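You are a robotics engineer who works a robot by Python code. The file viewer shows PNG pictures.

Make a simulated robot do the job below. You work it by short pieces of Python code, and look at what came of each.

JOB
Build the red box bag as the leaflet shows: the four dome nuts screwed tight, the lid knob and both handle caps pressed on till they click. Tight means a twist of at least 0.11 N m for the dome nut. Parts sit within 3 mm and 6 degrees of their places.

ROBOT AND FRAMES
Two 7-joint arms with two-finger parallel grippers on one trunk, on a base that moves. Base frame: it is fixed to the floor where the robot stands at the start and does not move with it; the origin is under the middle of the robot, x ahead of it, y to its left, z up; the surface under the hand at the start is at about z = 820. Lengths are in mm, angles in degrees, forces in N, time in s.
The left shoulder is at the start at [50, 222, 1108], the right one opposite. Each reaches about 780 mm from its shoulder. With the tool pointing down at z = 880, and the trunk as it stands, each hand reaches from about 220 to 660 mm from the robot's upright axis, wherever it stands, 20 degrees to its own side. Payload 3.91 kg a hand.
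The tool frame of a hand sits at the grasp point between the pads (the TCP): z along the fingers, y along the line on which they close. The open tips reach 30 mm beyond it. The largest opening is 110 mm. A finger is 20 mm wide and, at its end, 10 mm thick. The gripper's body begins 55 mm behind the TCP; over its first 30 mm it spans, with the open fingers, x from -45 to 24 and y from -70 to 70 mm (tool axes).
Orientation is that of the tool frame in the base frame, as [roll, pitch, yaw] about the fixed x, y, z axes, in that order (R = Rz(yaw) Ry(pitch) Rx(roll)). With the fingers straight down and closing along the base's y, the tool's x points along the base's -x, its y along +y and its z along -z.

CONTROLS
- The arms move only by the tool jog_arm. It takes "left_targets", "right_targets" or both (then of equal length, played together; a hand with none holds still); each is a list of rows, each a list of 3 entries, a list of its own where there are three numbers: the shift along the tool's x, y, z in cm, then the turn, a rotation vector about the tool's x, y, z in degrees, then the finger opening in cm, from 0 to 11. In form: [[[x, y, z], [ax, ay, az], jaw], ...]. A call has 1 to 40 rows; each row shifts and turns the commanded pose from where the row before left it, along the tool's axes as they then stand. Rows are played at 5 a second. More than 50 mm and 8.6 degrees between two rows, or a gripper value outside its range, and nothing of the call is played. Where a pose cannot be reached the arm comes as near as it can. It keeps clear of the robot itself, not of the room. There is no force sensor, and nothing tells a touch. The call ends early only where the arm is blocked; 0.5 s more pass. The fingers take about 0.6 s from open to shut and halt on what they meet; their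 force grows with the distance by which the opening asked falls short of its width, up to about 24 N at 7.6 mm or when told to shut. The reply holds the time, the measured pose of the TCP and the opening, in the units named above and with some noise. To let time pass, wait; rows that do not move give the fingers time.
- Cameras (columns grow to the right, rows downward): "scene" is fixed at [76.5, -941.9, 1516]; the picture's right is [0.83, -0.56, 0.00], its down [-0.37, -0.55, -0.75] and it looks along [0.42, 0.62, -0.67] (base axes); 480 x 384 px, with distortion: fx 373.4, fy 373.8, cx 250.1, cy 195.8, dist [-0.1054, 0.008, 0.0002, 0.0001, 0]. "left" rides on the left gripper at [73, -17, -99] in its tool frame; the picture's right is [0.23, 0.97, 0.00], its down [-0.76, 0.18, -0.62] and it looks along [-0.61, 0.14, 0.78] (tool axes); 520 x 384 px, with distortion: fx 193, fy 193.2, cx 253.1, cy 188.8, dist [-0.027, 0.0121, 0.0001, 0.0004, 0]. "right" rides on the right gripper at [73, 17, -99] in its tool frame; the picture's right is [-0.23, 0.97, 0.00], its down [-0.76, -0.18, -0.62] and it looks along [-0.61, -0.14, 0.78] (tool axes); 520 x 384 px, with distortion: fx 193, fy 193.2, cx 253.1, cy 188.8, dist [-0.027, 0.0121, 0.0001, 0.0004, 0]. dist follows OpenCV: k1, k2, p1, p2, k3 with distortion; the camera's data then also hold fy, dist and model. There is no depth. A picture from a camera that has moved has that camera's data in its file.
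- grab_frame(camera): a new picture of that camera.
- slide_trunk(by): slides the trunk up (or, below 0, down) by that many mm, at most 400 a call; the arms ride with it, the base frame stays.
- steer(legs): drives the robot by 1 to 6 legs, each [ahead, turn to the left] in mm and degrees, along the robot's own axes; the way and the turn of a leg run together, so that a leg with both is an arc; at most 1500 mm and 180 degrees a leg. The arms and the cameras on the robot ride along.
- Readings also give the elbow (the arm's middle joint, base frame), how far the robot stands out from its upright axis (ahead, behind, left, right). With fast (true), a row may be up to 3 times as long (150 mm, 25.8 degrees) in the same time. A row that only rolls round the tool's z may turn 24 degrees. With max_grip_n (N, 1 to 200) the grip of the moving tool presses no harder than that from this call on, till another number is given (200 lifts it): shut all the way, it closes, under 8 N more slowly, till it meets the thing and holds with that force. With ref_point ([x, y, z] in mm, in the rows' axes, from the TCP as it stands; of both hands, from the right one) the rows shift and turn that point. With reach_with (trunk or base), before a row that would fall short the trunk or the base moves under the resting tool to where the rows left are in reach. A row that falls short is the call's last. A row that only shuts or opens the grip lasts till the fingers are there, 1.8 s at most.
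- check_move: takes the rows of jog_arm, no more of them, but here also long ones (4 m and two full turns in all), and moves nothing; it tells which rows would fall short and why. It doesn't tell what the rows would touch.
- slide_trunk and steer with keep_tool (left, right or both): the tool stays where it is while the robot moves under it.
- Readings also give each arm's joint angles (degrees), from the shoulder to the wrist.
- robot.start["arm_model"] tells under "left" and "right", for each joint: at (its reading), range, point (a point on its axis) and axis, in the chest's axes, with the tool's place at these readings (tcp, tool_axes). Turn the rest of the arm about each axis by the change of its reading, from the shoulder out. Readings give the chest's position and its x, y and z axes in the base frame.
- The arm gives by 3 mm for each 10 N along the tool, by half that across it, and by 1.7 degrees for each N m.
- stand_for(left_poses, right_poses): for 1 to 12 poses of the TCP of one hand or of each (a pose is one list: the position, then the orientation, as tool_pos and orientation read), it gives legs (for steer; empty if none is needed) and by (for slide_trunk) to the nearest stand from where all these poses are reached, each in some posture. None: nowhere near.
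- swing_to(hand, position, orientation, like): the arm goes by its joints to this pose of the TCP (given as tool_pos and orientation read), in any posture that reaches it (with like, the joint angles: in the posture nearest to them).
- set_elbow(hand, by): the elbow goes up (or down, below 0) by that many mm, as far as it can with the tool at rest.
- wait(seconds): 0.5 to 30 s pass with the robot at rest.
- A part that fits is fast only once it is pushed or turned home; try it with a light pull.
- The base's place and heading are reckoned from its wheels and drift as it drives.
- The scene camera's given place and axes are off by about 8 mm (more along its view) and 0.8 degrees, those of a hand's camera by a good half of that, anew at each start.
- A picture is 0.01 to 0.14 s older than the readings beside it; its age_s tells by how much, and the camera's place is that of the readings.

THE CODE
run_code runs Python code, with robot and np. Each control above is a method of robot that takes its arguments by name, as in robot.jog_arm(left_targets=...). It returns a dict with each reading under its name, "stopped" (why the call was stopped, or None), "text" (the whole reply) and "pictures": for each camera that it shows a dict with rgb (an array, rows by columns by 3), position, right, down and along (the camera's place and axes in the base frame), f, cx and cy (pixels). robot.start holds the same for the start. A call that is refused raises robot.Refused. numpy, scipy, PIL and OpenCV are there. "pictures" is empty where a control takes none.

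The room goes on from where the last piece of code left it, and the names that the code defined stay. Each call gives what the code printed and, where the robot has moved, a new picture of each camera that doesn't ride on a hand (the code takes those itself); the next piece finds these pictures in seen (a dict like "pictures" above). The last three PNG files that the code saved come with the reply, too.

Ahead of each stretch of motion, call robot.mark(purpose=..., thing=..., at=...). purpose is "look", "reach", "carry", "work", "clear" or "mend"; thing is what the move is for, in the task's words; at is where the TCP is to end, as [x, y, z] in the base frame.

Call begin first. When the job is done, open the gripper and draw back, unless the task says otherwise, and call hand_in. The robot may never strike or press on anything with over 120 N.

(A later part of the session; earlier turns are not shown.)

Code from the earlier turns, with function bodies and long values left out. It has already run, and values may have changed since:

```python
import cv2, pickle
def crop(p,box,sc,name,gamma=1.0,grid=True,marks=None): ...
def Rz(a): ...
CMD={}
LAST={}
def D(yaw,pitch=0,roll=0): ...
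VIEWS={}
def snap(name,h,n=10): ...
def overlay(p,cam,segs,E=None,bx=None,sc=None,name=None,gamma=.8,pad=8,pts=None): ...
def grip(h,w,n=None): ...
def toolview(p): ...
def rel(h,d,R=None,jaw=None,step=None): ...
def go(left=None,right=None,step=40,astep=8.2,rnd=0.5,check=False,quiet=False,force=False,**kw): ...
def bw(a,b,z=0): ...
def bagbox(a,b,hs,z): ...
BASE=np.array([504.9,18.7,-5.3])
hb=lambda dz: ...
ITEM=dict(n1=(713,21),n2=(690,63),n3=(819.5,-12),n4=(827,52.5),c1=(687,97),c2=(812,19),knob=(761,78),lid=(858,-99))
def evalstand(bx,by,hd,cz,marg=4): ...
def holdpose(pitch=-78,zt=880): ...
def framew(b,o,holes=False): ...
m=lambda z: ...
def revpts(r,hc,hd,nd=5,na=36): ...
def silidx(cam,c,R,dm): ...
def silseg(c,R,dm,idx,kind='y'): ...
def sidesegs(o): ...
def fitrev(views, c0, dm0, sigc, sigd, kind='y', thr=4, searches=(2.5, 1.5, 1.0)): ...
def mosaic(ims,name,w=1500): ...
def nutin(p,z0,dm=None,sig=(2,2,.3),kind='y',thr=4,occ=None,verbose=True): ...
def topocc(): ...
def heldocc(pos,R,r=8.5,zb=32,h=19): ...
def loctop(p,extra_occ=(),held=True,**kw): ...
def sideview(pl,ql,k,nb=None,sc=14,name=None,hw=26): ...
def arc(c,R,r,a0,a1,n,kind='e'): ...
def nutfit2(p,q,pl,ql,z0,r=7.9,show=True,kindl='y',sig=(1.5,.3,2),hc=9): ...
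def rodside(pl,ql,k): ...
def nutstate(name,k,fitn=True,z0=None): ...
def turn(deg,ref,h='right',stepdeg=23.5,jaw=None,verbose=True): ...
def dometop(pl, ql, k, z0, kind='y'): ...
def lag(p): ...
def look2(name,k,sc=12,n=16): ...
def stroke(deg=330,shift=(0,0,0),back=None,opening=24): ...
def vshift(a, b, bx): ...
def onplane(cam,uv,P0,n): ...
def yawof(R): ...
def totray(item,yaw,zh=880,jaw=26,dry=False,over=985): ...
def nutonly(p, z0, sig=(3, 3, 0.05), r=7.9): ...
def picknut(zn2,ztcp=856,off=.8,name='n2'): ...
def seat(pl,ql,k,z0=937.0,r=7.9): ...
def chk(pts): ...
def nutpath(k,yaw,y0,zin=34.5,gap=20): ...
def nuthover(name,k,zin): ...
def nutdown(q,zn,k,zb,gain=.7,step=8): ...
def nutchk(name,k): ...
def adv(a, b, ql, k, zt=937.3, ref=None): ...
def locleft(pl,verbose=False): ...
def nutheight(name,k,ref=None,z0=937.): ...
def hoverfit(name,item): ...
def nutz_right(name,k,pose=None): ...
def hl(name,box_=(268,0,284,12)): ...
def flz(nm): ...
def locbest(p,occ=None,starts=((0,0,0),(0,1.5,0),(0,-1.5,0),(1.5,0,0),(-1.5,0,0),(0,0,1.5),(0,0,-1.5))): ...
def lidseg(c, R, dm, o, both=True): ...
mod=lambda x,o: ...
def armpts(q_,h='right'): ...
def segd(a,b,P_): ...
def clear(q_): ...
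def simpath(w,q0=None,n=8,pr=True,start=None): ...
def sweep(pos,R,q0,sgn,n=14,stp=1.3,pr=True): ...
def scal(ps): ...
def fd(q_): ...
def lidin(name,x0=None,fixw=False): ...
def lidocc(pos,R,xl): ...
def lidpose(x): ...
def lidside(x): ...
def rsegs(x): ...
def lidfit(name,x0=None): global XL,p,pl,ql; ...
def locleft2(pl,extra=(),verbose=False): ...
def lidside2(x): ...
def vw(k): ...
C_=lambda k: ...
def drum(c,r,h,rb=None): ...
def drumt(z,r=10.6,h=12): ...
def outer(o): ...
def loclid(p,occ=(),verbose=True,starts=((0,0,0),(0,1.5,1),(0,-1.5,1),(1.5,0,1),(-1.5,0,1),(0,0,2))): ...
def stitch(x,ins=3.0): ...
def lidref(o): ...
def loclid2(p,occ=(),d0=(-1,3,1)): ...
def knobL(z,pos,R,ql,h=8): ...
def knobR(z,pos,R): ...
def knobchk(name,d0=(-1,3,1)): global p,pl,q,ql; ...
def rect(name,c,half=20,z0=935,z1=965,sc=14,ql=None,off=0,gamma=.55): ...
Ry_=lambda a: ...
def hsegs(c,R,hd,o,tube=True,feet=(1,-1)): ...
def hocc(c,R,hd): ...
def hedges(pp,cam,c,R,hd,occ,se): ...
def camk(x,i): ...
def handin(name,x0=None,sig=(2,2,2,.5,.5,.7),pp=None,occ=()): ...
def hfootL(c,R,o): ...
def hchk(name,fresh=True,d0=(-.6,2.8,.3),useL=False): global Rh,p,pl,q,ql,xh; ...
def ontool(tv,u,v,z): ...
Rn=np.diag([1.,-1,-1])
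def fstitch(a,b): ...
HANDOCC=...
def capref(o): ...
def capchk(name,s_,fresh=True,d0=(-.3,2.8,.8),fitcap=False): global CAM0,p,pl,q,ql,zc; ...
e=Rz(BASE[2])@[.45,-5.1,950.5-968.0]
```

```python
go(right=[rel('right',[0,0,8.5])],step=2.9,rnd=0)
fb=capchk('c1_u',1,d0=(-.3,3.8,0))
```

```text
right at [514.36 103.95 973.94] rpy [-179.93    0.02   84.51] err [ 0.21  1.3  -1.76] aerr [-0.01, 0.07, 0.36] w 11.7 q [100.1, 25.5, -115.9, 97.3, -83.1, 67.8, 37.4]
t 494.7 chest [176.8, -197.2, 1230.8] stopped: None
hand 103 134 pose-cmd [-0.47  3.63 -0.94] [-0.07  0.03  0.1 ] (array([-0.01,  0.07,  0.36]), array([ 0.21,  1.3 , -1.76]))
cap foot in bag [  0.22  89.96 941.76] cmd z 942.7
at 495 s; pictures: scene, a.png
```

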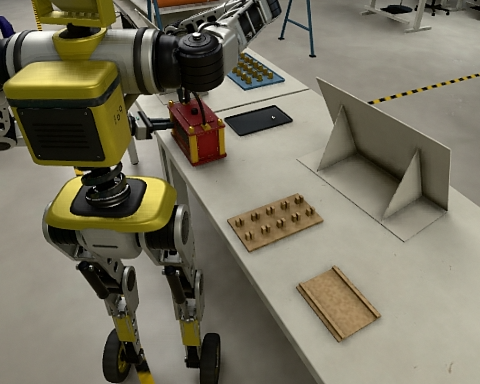

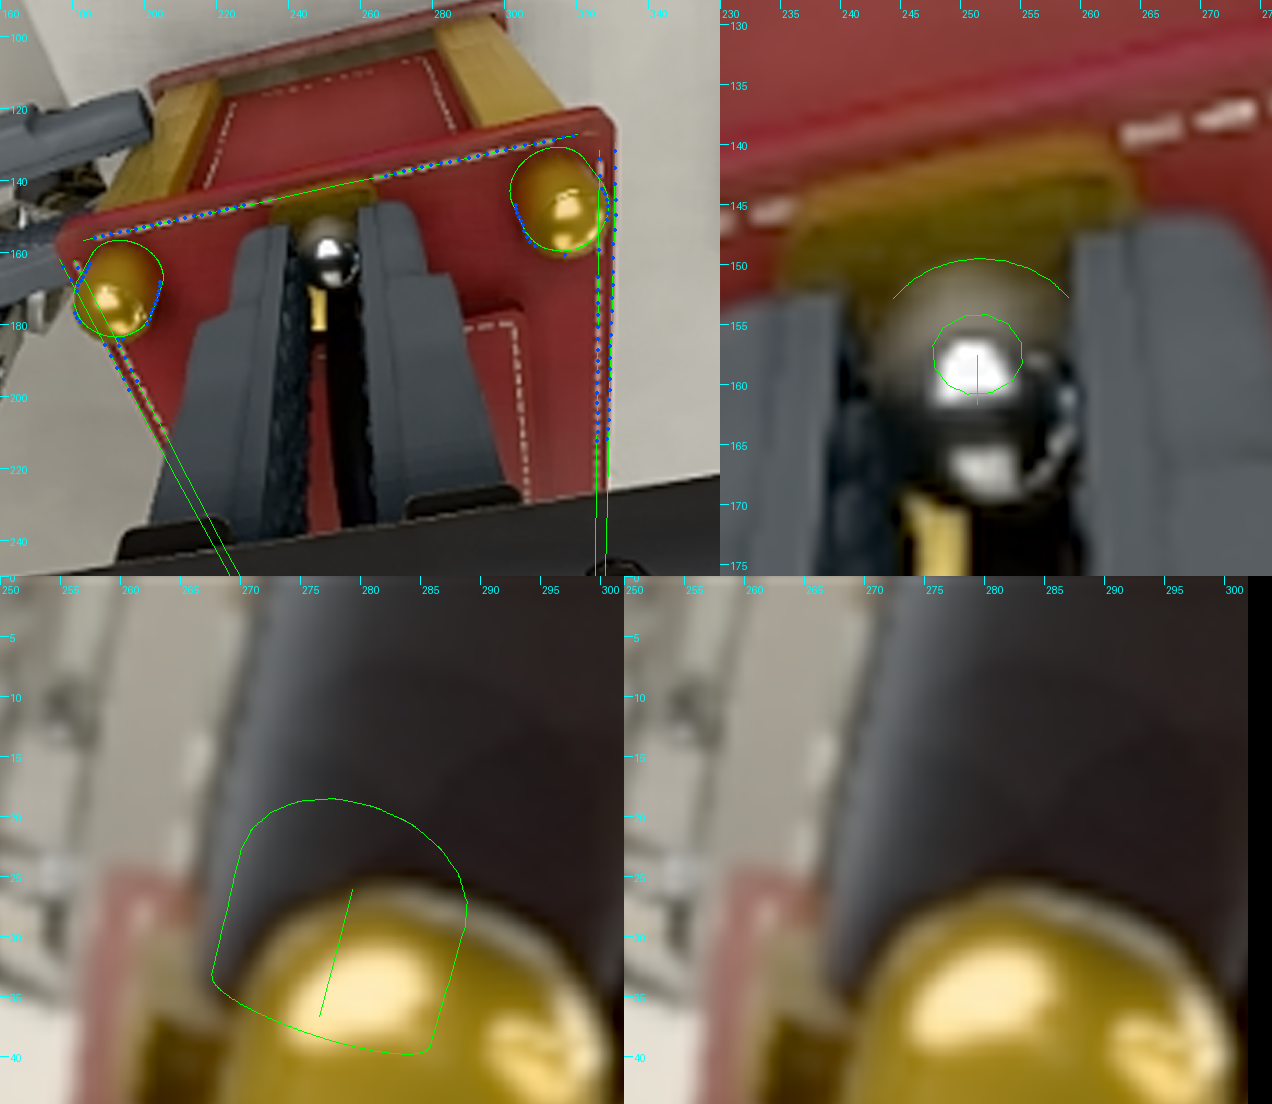

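```python
robot.mark(purpose='clear',thing='handle cap',at=[515,111,1010])
grip('right',22)
c=CMD['right'][0].copy();t=np.array([815.3,15.8,872.]);ITEM['c2']=(815.3,16.8)
w=[(c+[1,7,36],D(86),22,16),(np.array([600,96,1010.]),D(112),23),(np.array([720,52,975.]),D(152),24),(np.array([808,18,920.]),D(181),24,32),(t,D(185),24,22)]
simpath(w+[(t-[0,0,17],D(185))])
robot.mark(purpose='reach',thing='handle cap',at=[815,17,855])
go(right=w,rnd=.4)
p=snap('c2_h','right',16);tv=toolview(p);pl=snap('c2_hL','left',12);print(lag(p),clear(np.array(LAST['right_joint angles'])))
zf=p['cmd'][0][2]-822.05;CAP=[6.6,5.5,3.5];z=np.array([0,0,zf])
mosaic([overlay(p,tv,silseg(z,Rn,CAP,silidx(tv,z,Rn,CAP),'e'),None,(230,130,275,175),16,None,gamma=.45),crop(p,(60,0,460,260),1.9,None,gamma=.7),crop(pl,(245,0,330,65),9,None,gamma=.65)],'a.png')
```

```text
right at [514.84 104.65 975.12] rpy [179.97   0.02  84.19] err [ 0.69  2.01 -0.58] aerr [-0.03, -0.03, 0.04] w 21.6 q [100.3, 25.5, -115.7, 97.2, -82.9, 68.0, 37.7]
t 495.4 chest [176.7, -197.5, 1231.0] stopped: None
[ 515.  110. 1012.] 0.0 [ 103.   26. -113.   96.  -79.   72.   34.] [ 635. -138. 1289.] (264, 264, 416) 252
[ 600.   96. 1010.] 0.2 [ 102.   34. -113.   90.  -80.   74.   -6.] [ 657. -176. 1278.] (235, 235, 357) 235
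[720.  52. 975.] 0.0 [  96.   44. -113.   77.  -81.   72.  -67.] [ 674. -220. 1249.] (198, 185, 273) 185
[808.  18. 920.] 0.0 [  86.   43. -111.   55.  -78.   69. -117.] [ 673. -216. 1210.] (167, 137, 233) 137
[815.  16. 872.] 0.2 [  79.   39. -110.   46.  -77.   65. -126.] [ 664. -200. 1181.] (152, 123, 231) 123
[815.  16. 855.] 0.0 [  77.   37. -110.   43.  -76.   63. -127.] [ 660. -193. 1170.] (149, 122, 231) 122
right at [815.4   15.64 871.62] rpy [ 179.95    0.03 -174.67] err [ 0.1  -0.16 -0.38] aerr [0.05, -0.02, 0.33] w 23.6 q [78.3, 39.0, -108.9, 46.0, -77.8, 65.0, -125.9]
t 499.4 chest [177.1, -196.1, 1236.4] stopped: None
(array([ 0.05, -0.02,  0.33]), array([ 0.1 , -0.16, -0.38])) (150, 121, 231)
at 499 s; pictures: scene, a.png
```

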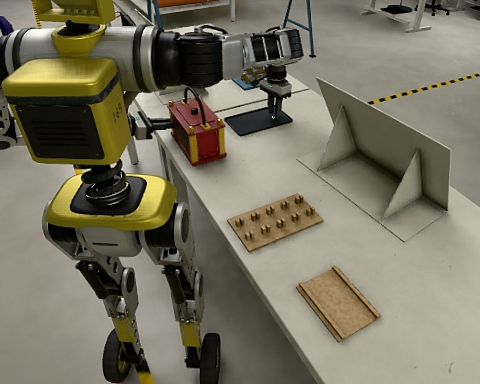

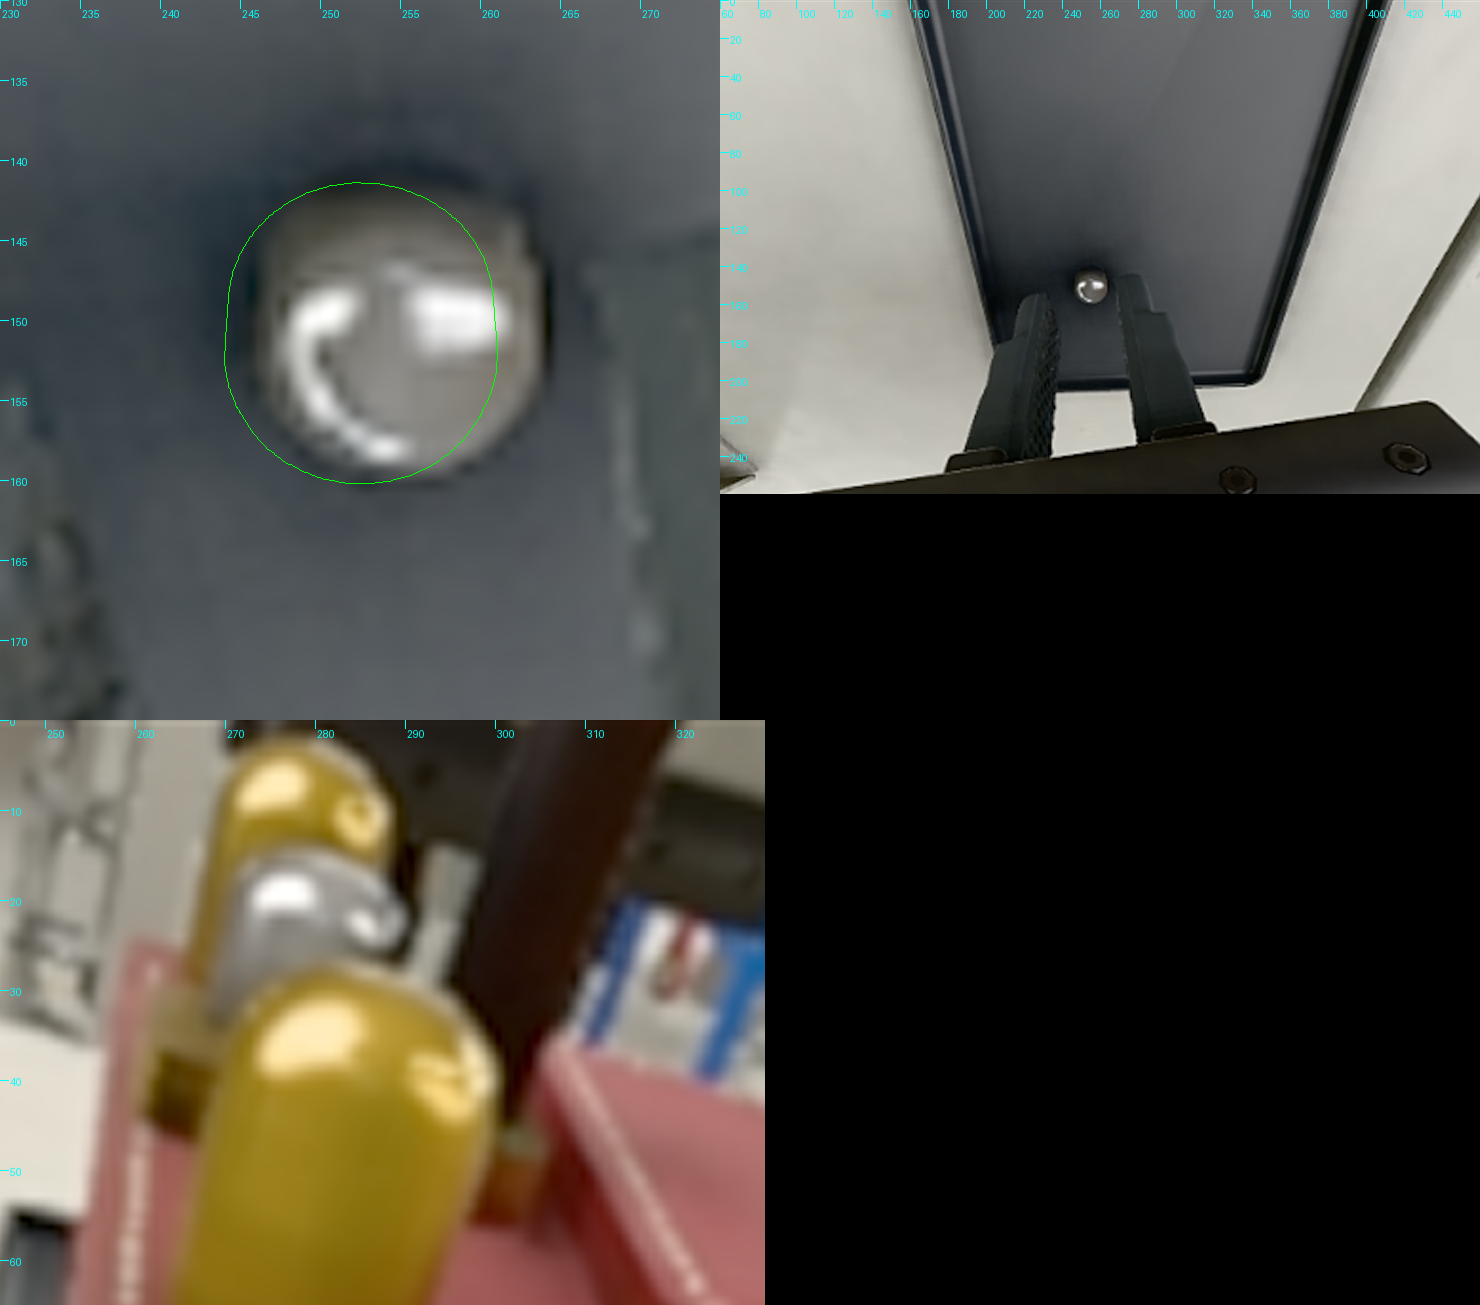

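```python
c,Rc=CMD['right'];d=Rc@[.3,1.8,0];t=np.r_[c[:2]+d[:2],855.2]
go(right=[(t+[0,0,9],None,22),(t,None,21)],step=8,rnd=0)
grip('right',0)
p=snap('c2_s','right',16);tv=toolview(p);print(lag(p));CAP=[6.5,7.5,3.5]
z=np.array([0,-.2,33.2]);mosaic([overlay(p,tv,silseg(z,Rn,CAP,silidx(tv,z,Rn,CAP),'e'),None,(225,135,280,190),14,None,gamma=.5)],'a.png')
```

```text
right at [816.37  18.74 854.94] rpy [-179.88   -0.07 -175.13] err [ 1.53  1.18 -0.26] aerr [-0.12, 0.06, -0.13] w 20.7 q [75.8, 36.8, -108.3, 42.1, -77.2, 63.8, -127.3]
t 500.3 chest [177.2, -196.1, 1236.4] stopped: None
right at [816.39  18.76 854.95] rpy [-179.9    -0.06 -175.14] err [ 1.54  1.2  -0.25] aerr [-0.11, 0.05, -0.14] w 12.3 q [75.8, 36.8, -108.3, 42.1, -77.2, 63.8, -127.3]
t 500.9 chest [177.1, -196.1, 1236.4] stopped: None
(array([-0.11,  0.05, -0.14]), array([ 1.54,  1.2 , -0.25]))
at 501 s; pictures: scene, a.png
```

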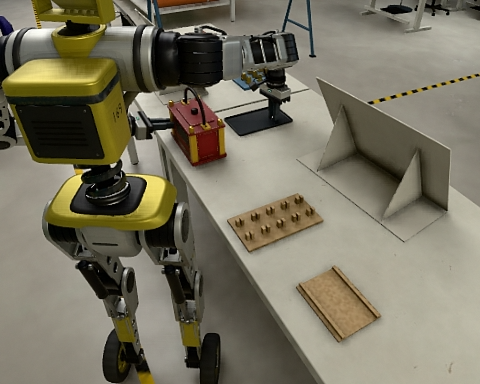

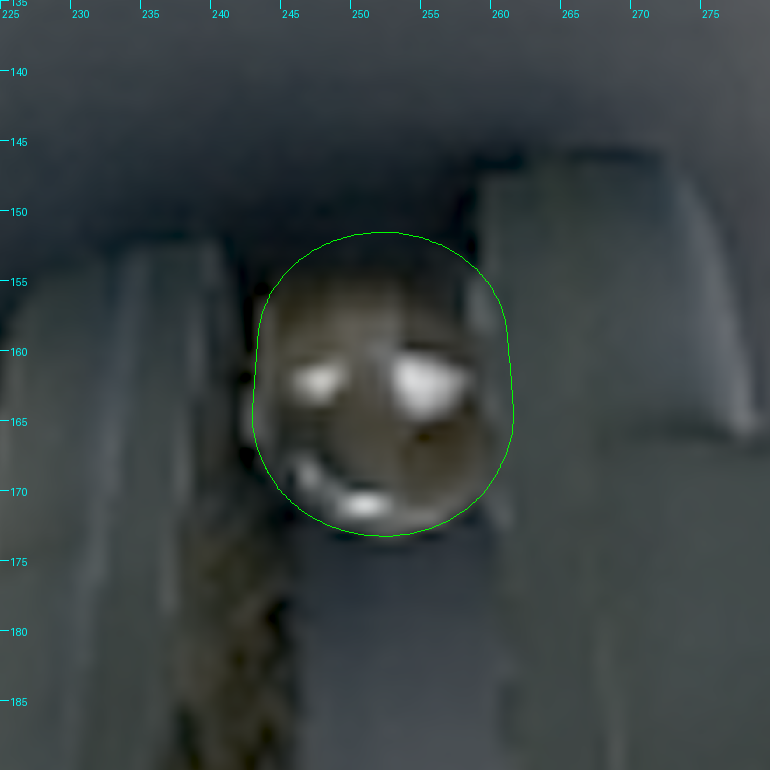

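```python
zc=np.array([0,-.2,33.2]);RC=D(264.15)
c=CMD['right'][0].copy();t=bw(0,-93,1000)-np.r_[(RC@zc)[:2],0]-[-.5,2.5,0];print(t)
w=[(np.r_[c[:2],895],D(187),None,22),(np.array([735,-18,968.]),D(212),None),(np.array([610,-70,1014.]),D(247),None),(np.r_[t[0]+32,t[1]-9,1016],RC,None),(t+[0,-3,10],RC,None,18),(t,RC,None,10)]
simpath(w+[(t+[0,3,-32],RC)])
robot.mark(purpose='carry',thing='handle cap',at=np.r_[t[0],t[1]+3,974.5].round(1).tolist())
go(right=w,rnd=.4)
fb=capchk('c2_h2',-1,d0=(-.5,2.5,.8),fitcap=True)
```

```text
[ 496.27  -76.66 1000.  ]
[815.  18. 895.] 0.0 [  82.   41. -109.   49.  -79.   67. -126.] [ 668. -207. 1192.] (156, 127, 233) 122
[735. -18. 968.] 0.2 [  95.   57. -111.   88.  -87.   73. -129.] [ 682. -290. 1240.] (187, 150, 201) 127
[ 610.  -70. 1014.] 0.0 [ 103.   68. -111.  123.  -91.   80. -140.] [ 676. -347. 1254.] (202, 200, 220) 155
[ 528.  -86. 1016.] 0.3 [ 103.   64. -110.  137.  -93.   80. -138.] [ 679. -327. 1258.] (203, 203, 278) 201
[ 496.  -80. 1010.] 0.1 [ 101.   58. -110.  140.  -95.   79. -129.] [ 681. -294. 1259.] (203, 203, 310) 203
[ 496.  -77. 1000.] 0.0 [  99.   57. -111.  139.  -97.   77. -129.] [ 681. -288. 1255.] (200, 200, 311) 200
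[496. -74. 968.] 0.0 [  95.   55. -114.  137. -103.   74. -128.] [ 682. -279. 1240.] (187, 187, 313) 187
right at [ 495.79  -75.19 1000.57] rpy [-179.97   -0.27  -95.87] err [-0.47  1.47  0.57] aerr [-0.27, -0.01, -0.02] w 12.3 q [101.0, 56.2, -112.2, 139.0, -95.7, 77.0, -128.3]
t 504.4 chest [176.1, -197.4, 1230.5] stopped: None
hand 114 165 pose-cmd [0.92 1.98 2.41] [0.02 0.95 0.68] (array([-0.27, -0.01, -0.02]), array([-0.47,  1.47,  0.57]))
cap in hand [-0.11 -0.19 33.2 ] 27
cap foot in bag [  0.92 -93.46 969.21] cmd z 966.8
at 504 s; pictures: scene, a.png
```

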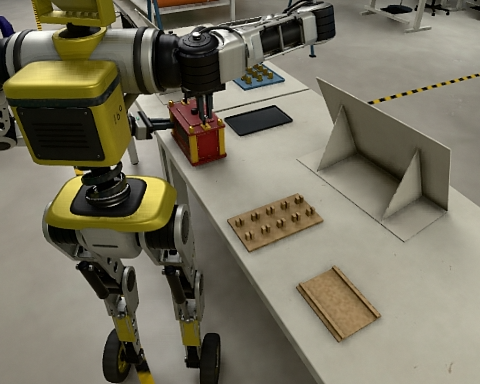

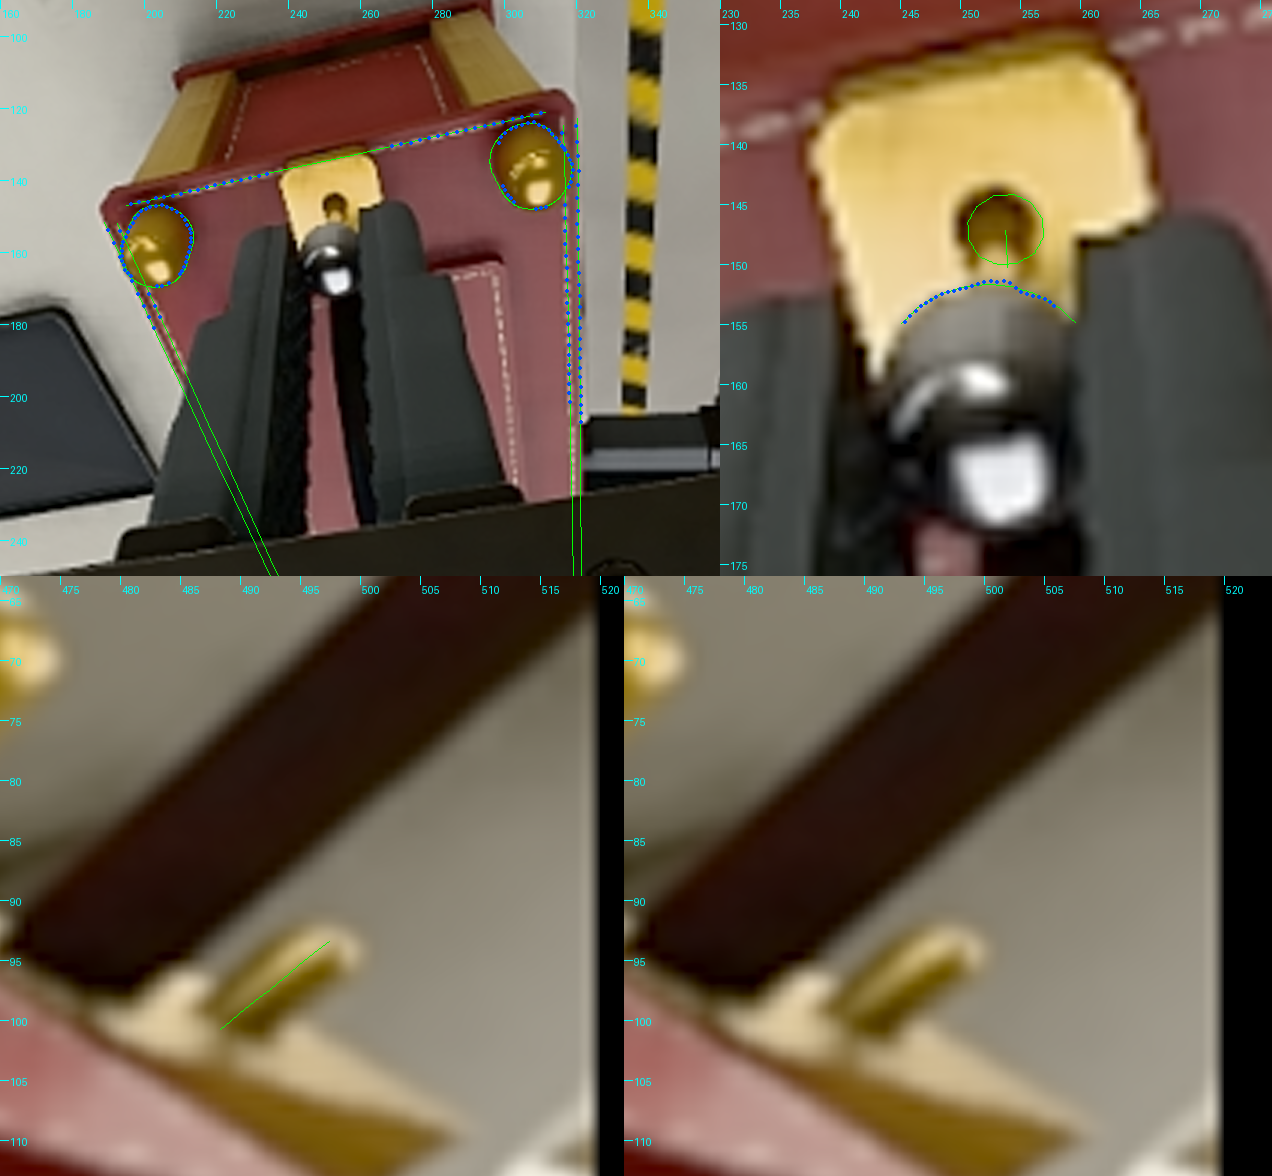

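```python
e=Rz(BASE[2])@[-.25,3.1,950.7-969.0]
go(right=[rel('right',e*[.7,.7,.5]),rel('right',e)],step=7,rnd=0)
fb=capchk('c2_d',-1,d0=(.5,2.2,2.0))
```

```text
right at [496.05 -72.37 982.15] rpy [180.    -0.2  -95.88] err [-0.27  1.18  0.45] aerr [-0.2, 0.02, -0.03] w 12.3 q [97.9, 55.0, -113.7, 137.5, -99.7, 75.2, -127.8]
t 505.5 chest [176.1, -197.4, 1230.5] stopped: None
hand 117 152 pose-cmd [0.97 1.76 1.02] [-0.02  0.89  0.63] (array([-0.2 ,  0.02, -0.03]), array([-0.27,  1.18,  0.45]))
cap foot in bag [  0.76 -90.55 949.52] cmd z 948.5
at 505 s; pictures: scene, a.png
```

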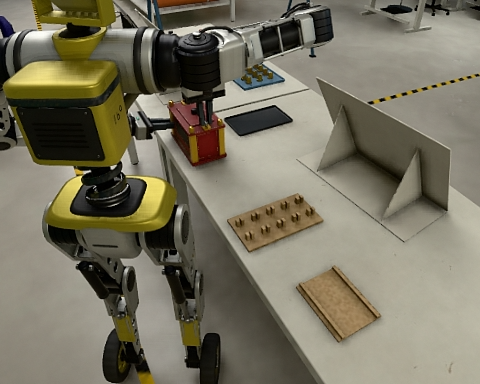

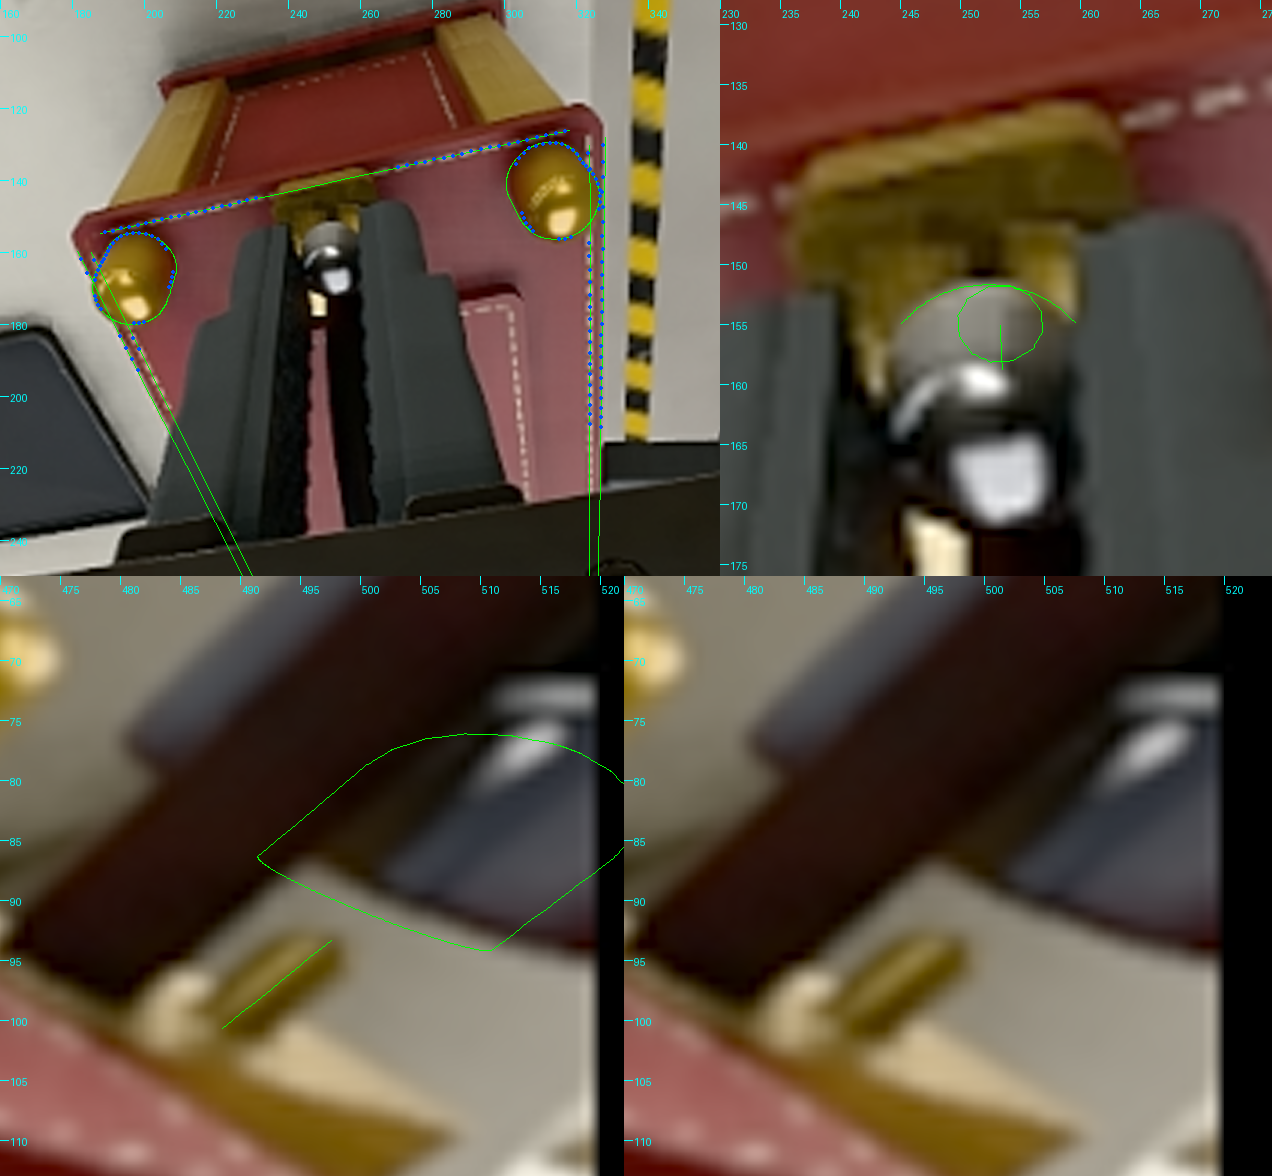

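```python
robot.mark(purpose='work',thing='handle cap',at=np.r_[CMD['right'][0][:2],973].round(1).tolist())
e=Rz(BASE[2])@[-.35,1.0,-10.0]
go(right=[rel('right',[e[0],e[1],-2.5]),rel('right',e)],step=2.5,rnd=0)
fb=capchk('c2_e',-1,d0=(.8,2.0,2.5))
```

```text
right at [496.87 -71.44 974.29] rpy [-179.92   -0.18  -95.85] err [0.81 1.08 2.59] aerr [-0.19, -0.06, -0.0] w 12.3 q [97.6, 54.3, -115.3, 136.9, -101.1, 73.9, -127.4]
t 506.6 chest [176.5, -196.4, 1232.1] stopped: None
hand 100 152 pose-cmd [1.13 1.56 3.79] [0.01 1.12 0.7 ] (array([-0.19, -0.06, -0.  ]), array([0.81, 1.08, 2.59]))
cap foot in bag [  0.5  -89.73 942.29] cmd z 938.5
at 507 s; pictures: scene, a.png
```

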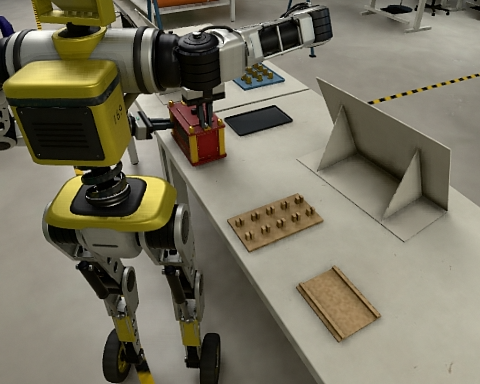

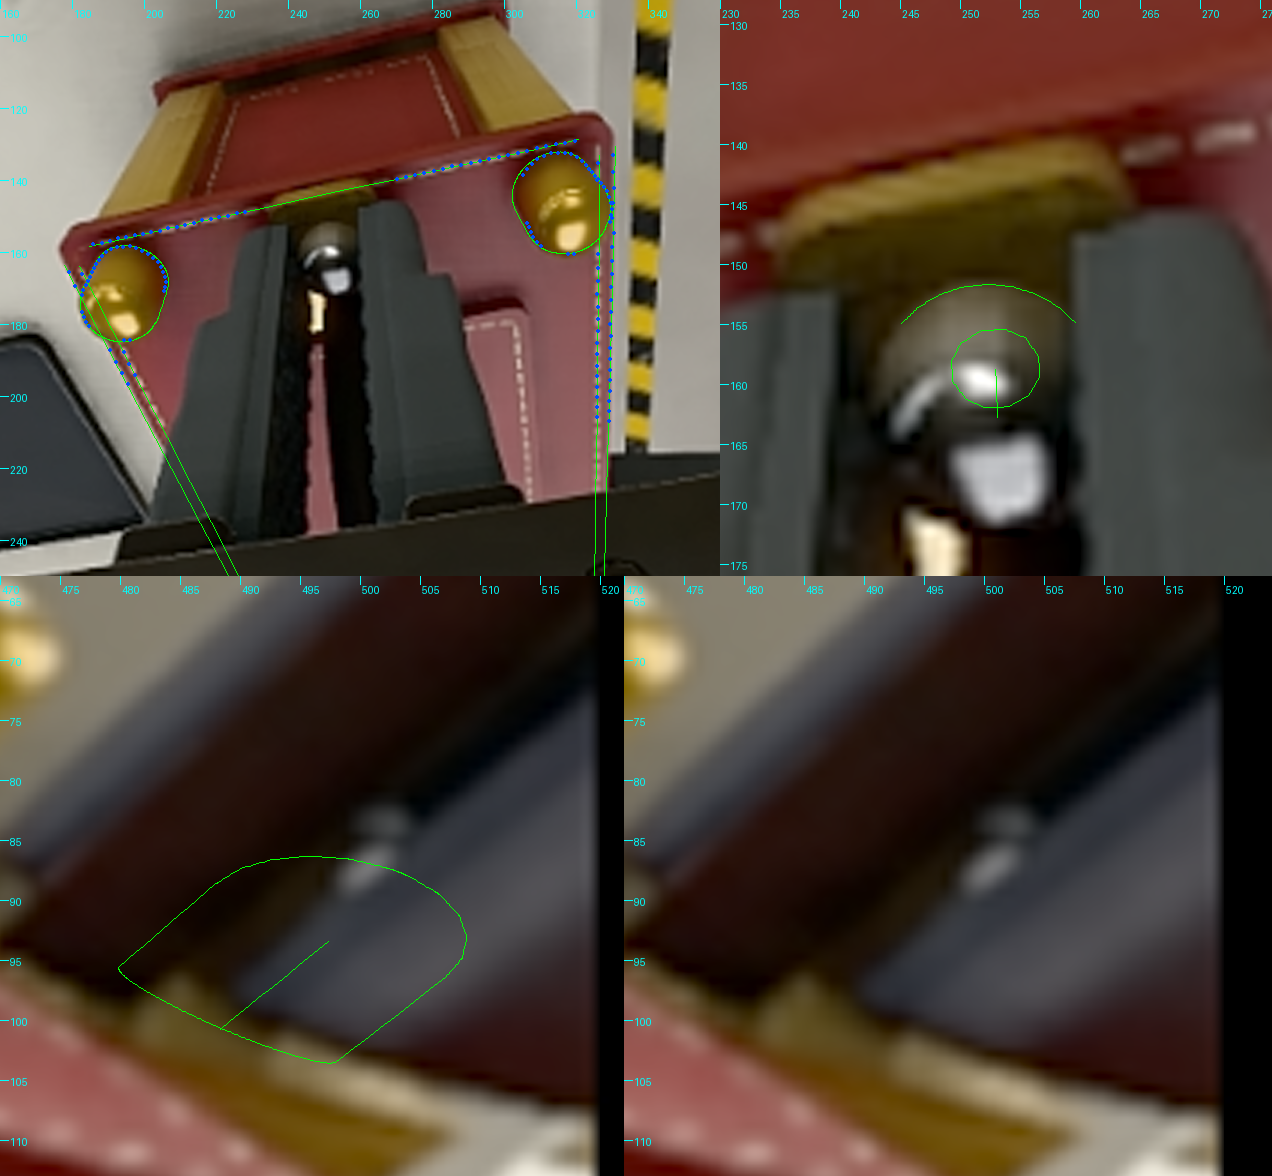

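```python
go(right=[rel('right',[0,0,-5.7])],step=1.5,rnd=0)
fb=capchk('c2_p',-1,d0=(1,1.6,8.5))
```

```text
right at [496.09 -70.3  971.78] rpy [-179.8    -0.14  -95.87] err [0.03 2.22 5.78] aerr [-0.16, -0.19, -0.02] w 12.4 q [97.1, 54.1, -115.5, 136.7, -101.7, 73.7, -127.3]
t 507.6 chest [176.1, -196.6, 1232.2] stopped: None
hand 117 153 pose-cmd [0.89 1.99 7.34] [0.02 0.85 0.61] (array([-0.16, -0.19, -0.02]), array([0.03, 2.22, 5.78]))
cap foot in bag [  0.44 -89.28 940.14] cmd z 932.8
at 508 s; pictures: scene, a.png
```

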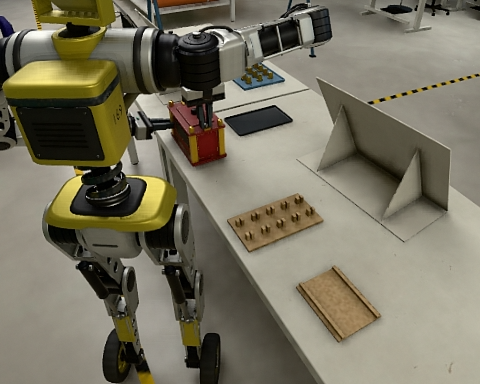

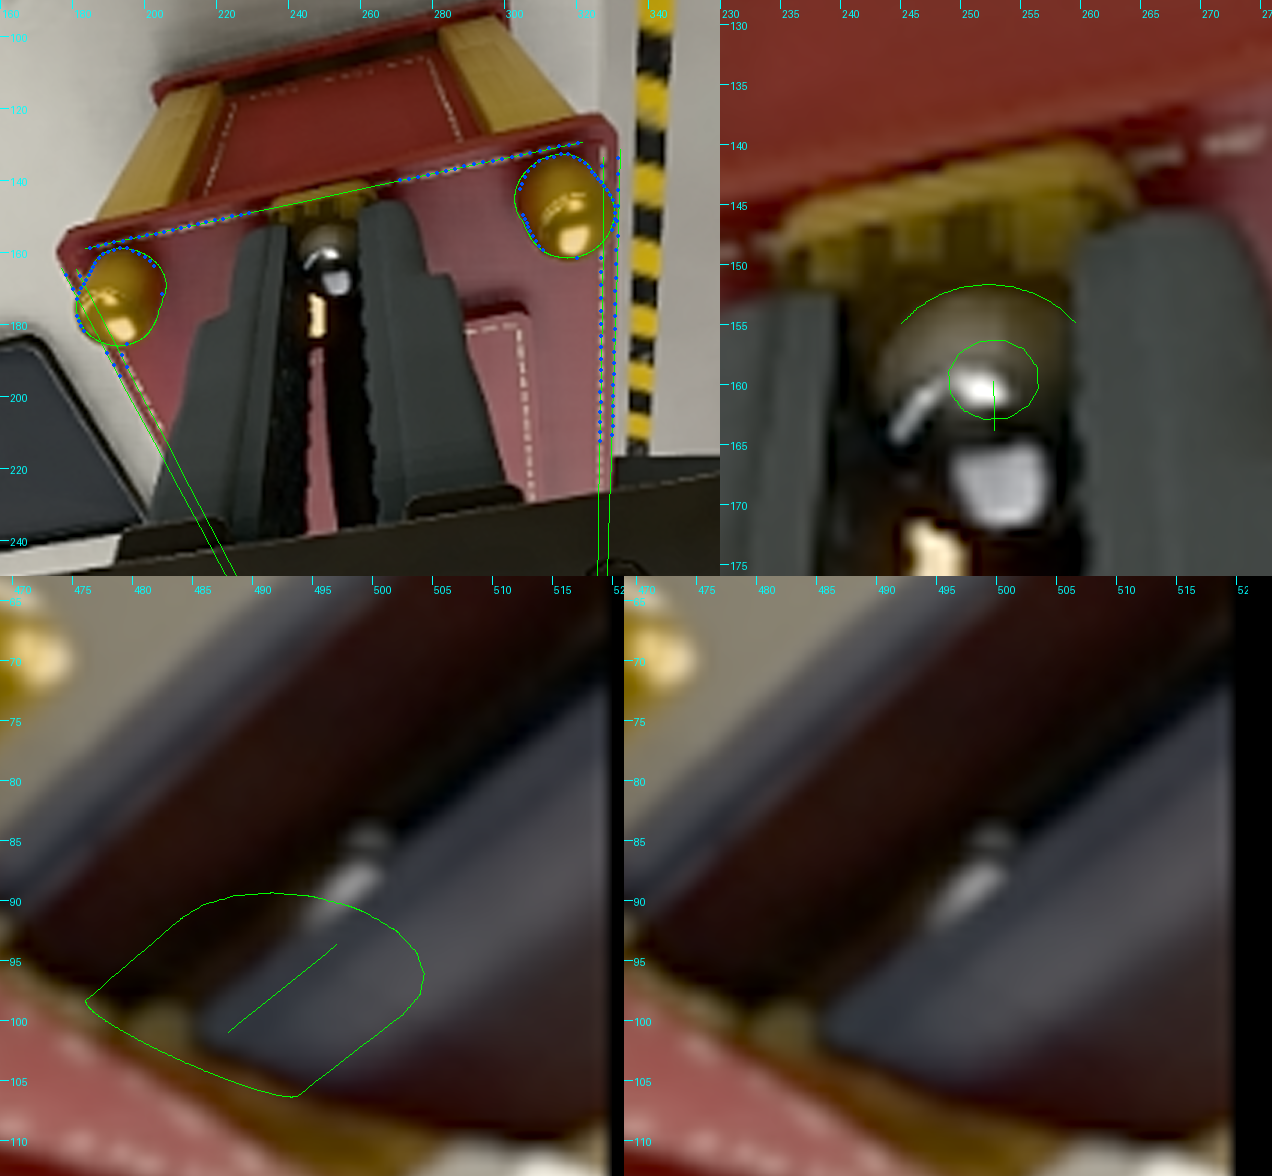

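```python
go(right=[rel('right',[0,0,8.0])],step=2.7,rnd=0)
fb=capchk('c2_u',-1,d0=(1,1.8,-.3))
```

```text
right at [496.16 -70.44 972.19] rpy [-179.91   -0.11  -95.9 ] err [ 0.1   2.08 -1.81] aerr [-0.12, -0.08, -0.05] w 12.3 q [97.2, 54.3, -115.3, 136.9, -101.5, 73.8, -127.2]
t 508.4 chest [176.7, -196.1, 1231.8] stopped: None
hand 119 149 pose-cmd [ 1.08  1.89 -0.58] [0.01 0.95 0.63] (array([-0.12, -0.08, -0.05]), array([ 0.1 ,  2.08, -1.81]))
cap foot in bag [  0.52 -89.35 940.22] cmd z 940.8
at 508 s; pictures: scene, a.png
```

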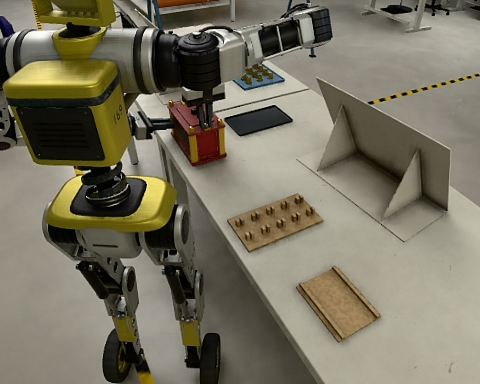

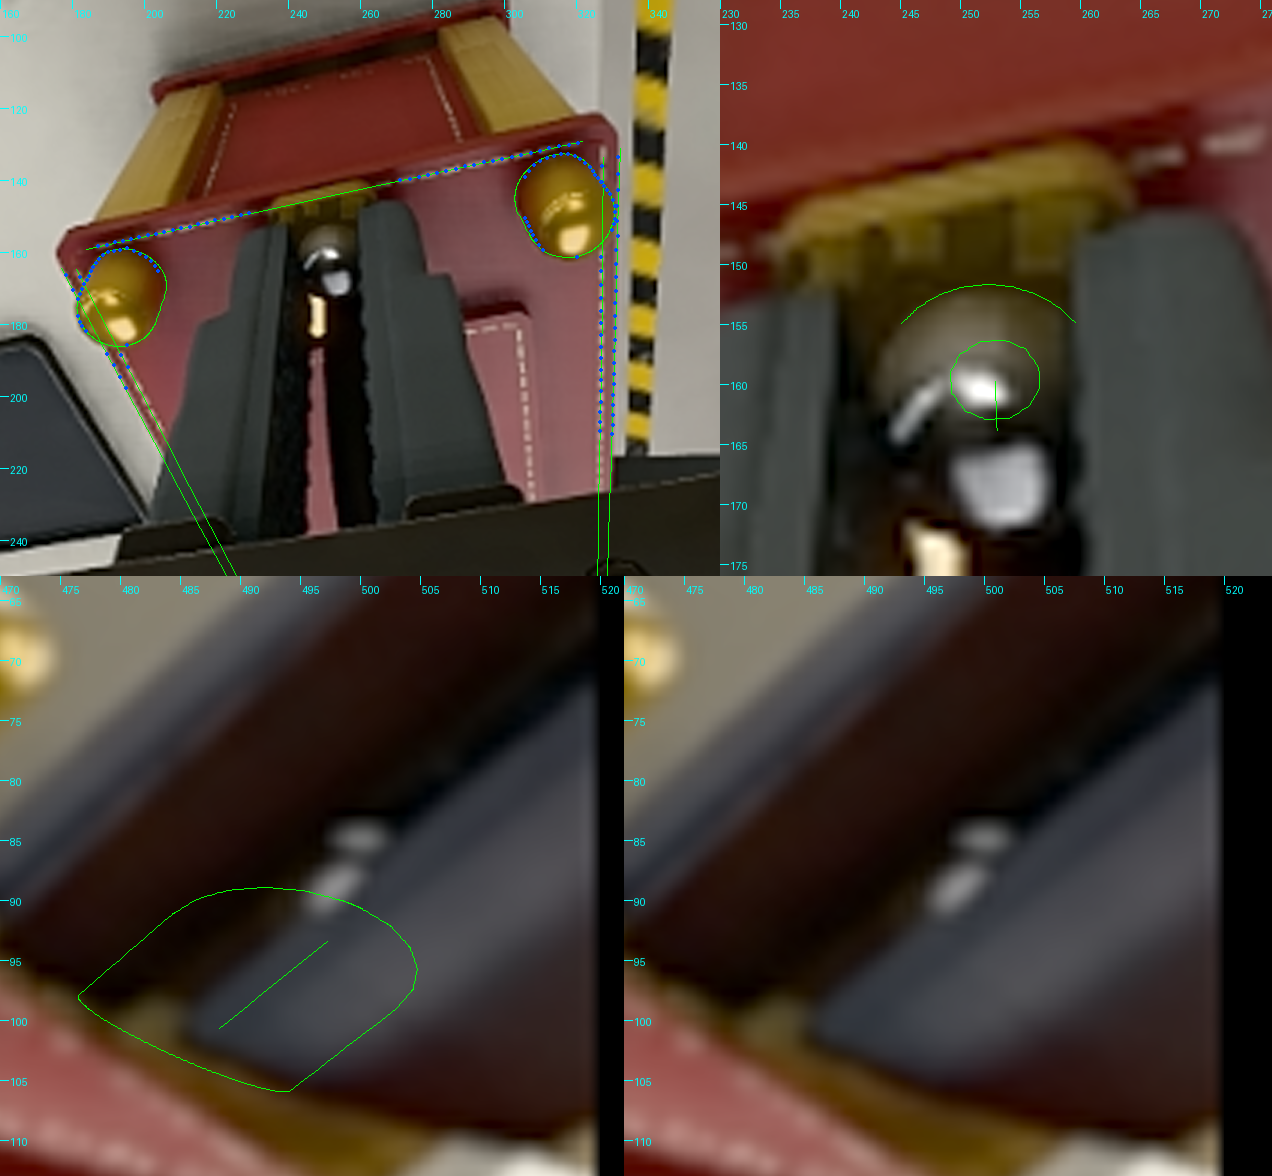

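```python
def shift(a,b,bx):
    A=np.asarray(VIEWS[a]['rgb'],np.float32);B=VIEWS[b];us,vs=np.meshgrid(np.arange(bx[0],bx[2]),np.arange(bx[1],bx[3]));T=A[bx[1]:bx[3],bx[0]:bx[2]].reshape(-1,3)
    uv=np.c_[us.ravel(),vs.ravel()].astype(float)
    def f(x):
        S_=cv2.remap(np.asarray(B['rgb'],np.float32),(us+x[0]).astype(np.float32),(vs+x[1]).astype(np.float32),cv2.INTER_CUBIC).reshape(-1,3)
        return ((S_-S_.mean(0))/S_.std()-(T-T.mean(0))/T.std()).ravel()
    g=np.arange(-3,3.01,.125);sc_=np.array([[np.sum(f([i,j])**2) for i in g] for j in g]);j,i=np.unravel_index(sc_.argmin(),sc_.shape);return float(g[i]),float(g[j])
for a,b in (('c1_e','c1_p'),('c1_e','c1_u'),('c2_e','c2_p'),('c2_e','c2_u'),('k_e','k_p')):
    print(a,b,'cap',shift(a,b,(244,155,259,173)),'left nut',shift(a,b,(178,150,212,188)),'right nut',shift(a,b,(298,126,334,166)),'stitch',shift(a,b,(266,130,296,146)),shift(a,b,(208,142,234,158)))
ims=[]
for nm,off in (('l_relL',0),('k_dL',0),('k_eL',0),('k_relL',0),('h_fL',0)):
    pl_=VIEWS[nm];ql_=locleft2(pl_,[bagbox(0,0,[25,25,30],975)]+(HANDOCC if nm=='h_fL' else []));I,im,zs=rect(nm,bw(0,0,0),half=15,z0=936,z1=960,sc=16,ql=ql_,off=off,gamma=.7);ims.append(I)
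print(ql_['position'].round(1))
mosaic(ims,'a.png')
```

```text
c1_e c1_p cap (0.0, 0.0) left nut (-0.75, 0.5) right nut (0.25, 0.125) stitch (-0.25, 0.0) (-0.625, 0.25)
c1_e c1_u cap (0.0, 0.0) left nut (-0.375, 0.375) right nut (0.25, 0.25) stitch (-0.25, -0.125) (-0.625, 0.125)
c2_e c2_p cap (0.0, 0.625) left nut (-1.0, 1.125) right nut (1.0, 1.0) stitch (0.625, 0.5) (-0.625, 0.75)
c2_e c2_u cap (0.0, 0.75) left nut (-1.0, 1.125) right nut (1.0, 0.875) stitch (0.75, 0.5) (-0.75, 0.875)
k_e k_p cap (0.0, 0.0) left nut (0.0, 0.0) right nut (-0.125, 0.0) stitch (0.0, 0.0) (0.0, 0.0)
[352.1 138.9 971.5]
at 508 s; pictures: a.png
```

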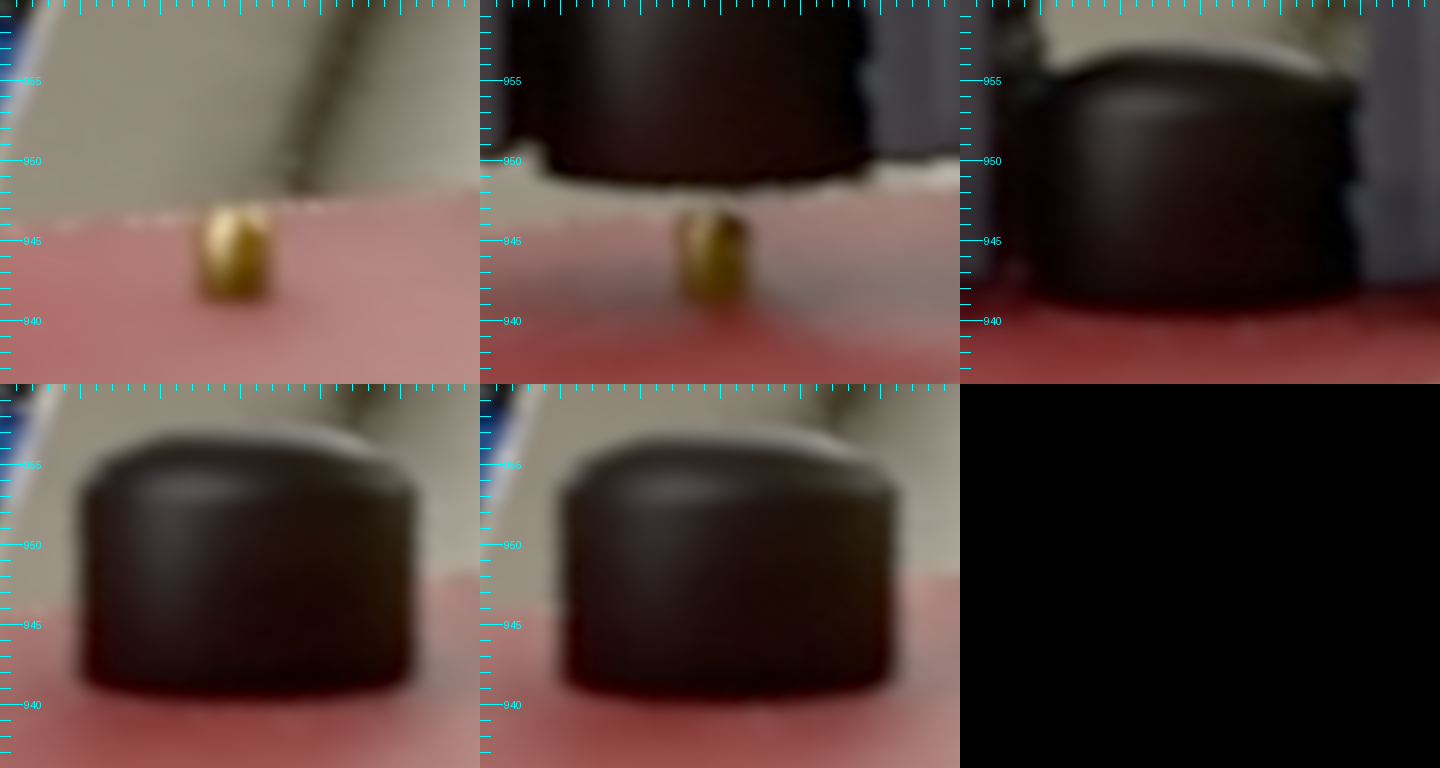

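```python
robot.mark(purpose='clear',thing='handle cap',at=[575,-120,1065])
grip('right',24)
c=CMD['right'][0].copy()
w=[(c+[0,-8,38],None,28,16),(np.array([530,-105,1052.]),None,45,26),(np.array([575,-120,1065.]),None,60,22)]
simpath([(a[0],CMD['right'][1]) for a in w])
go(right=w,rnd=.4)
p=snap('f_R','right',16);pl=snap('f_L','left',24)
ql=locleft2(pl,[bagbox(0,0,[25,25,30],975)]+HANDOCC,verbose=True)
Ia=rect('f_L',bw(0,0,0),half=15,z0=934,z1=960,sc=16,ql=ql,off=0,gamma=.8)[0];Ib=rect('f_L',bw(0,-90,0),half=15,z0=934,z1=960,sc=16,ql=ql,off=0,gamma=.8)[0];Ic=rect('f_L',bw(0,90,0),half=15,z0=934,z1=960,sc=16,ql=ql,off=0,gamma=.8)[0]
mosaic([crop(pl,(240,0,520,140),5.3,None,gamma=.65),Ia,Ib,Ic],'a.png');crop(p,(150,60,520,300),3.5,'b.png',gamma=.8)
```

```text
right at [494.56 -71.37 974.11] rpy [-179.98   -0.08  -95.91] err [-1.5   1.15  0.11] aerr [-0.08, -0.02, -0.06] w 24.2 q [97.4, 54.5, -115.2, 137.2, -101.3, 74.0, -127.2]
t 509.0 chest [176.5, -196.3, 1232.1] stopped: None
[ 496.  -81. 1012.] 0.2 [ 103.   58. -112.  140.  -94.   78. -129.] [ 681. -294. 1265.] (209, 209, 310) 196
[ 530. -105. 1052.] 2.6 [ 106.   69. -105.  140.  -86.   86. -141.] [ 674. -353. 1263.] (210, 210, 268) 210
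[ 575. -120. 1065.] 0.1 [ 109.   78. -104.  136.  -85.   90. -153.] [ 662. -395. 1254.] (209, 209, 221) 209
right at [ 574.9  -119.38 1065.65] rpy [-179.93    0.26  -95.84] err [-0.1   0.62  0.65] aerr [0.25, -0.09, 0.01] w 59.7 q [110.3, 77.5, -106.0, 136.7, -84.5, 89.4, -152.0]
t 511.5 chest [176.6, -196.3, 1232.0] stopped: None
loc left pose-cmd [-2.59  2.65 -0.  ] [0.09 0.13 0.28] n 298 med 0.13 bias 0.12 sd [0.22 0.06 0.12 0.04 0.09 0.07 0.08]
at 512 s; pictures: scene, a.png, b.png
```

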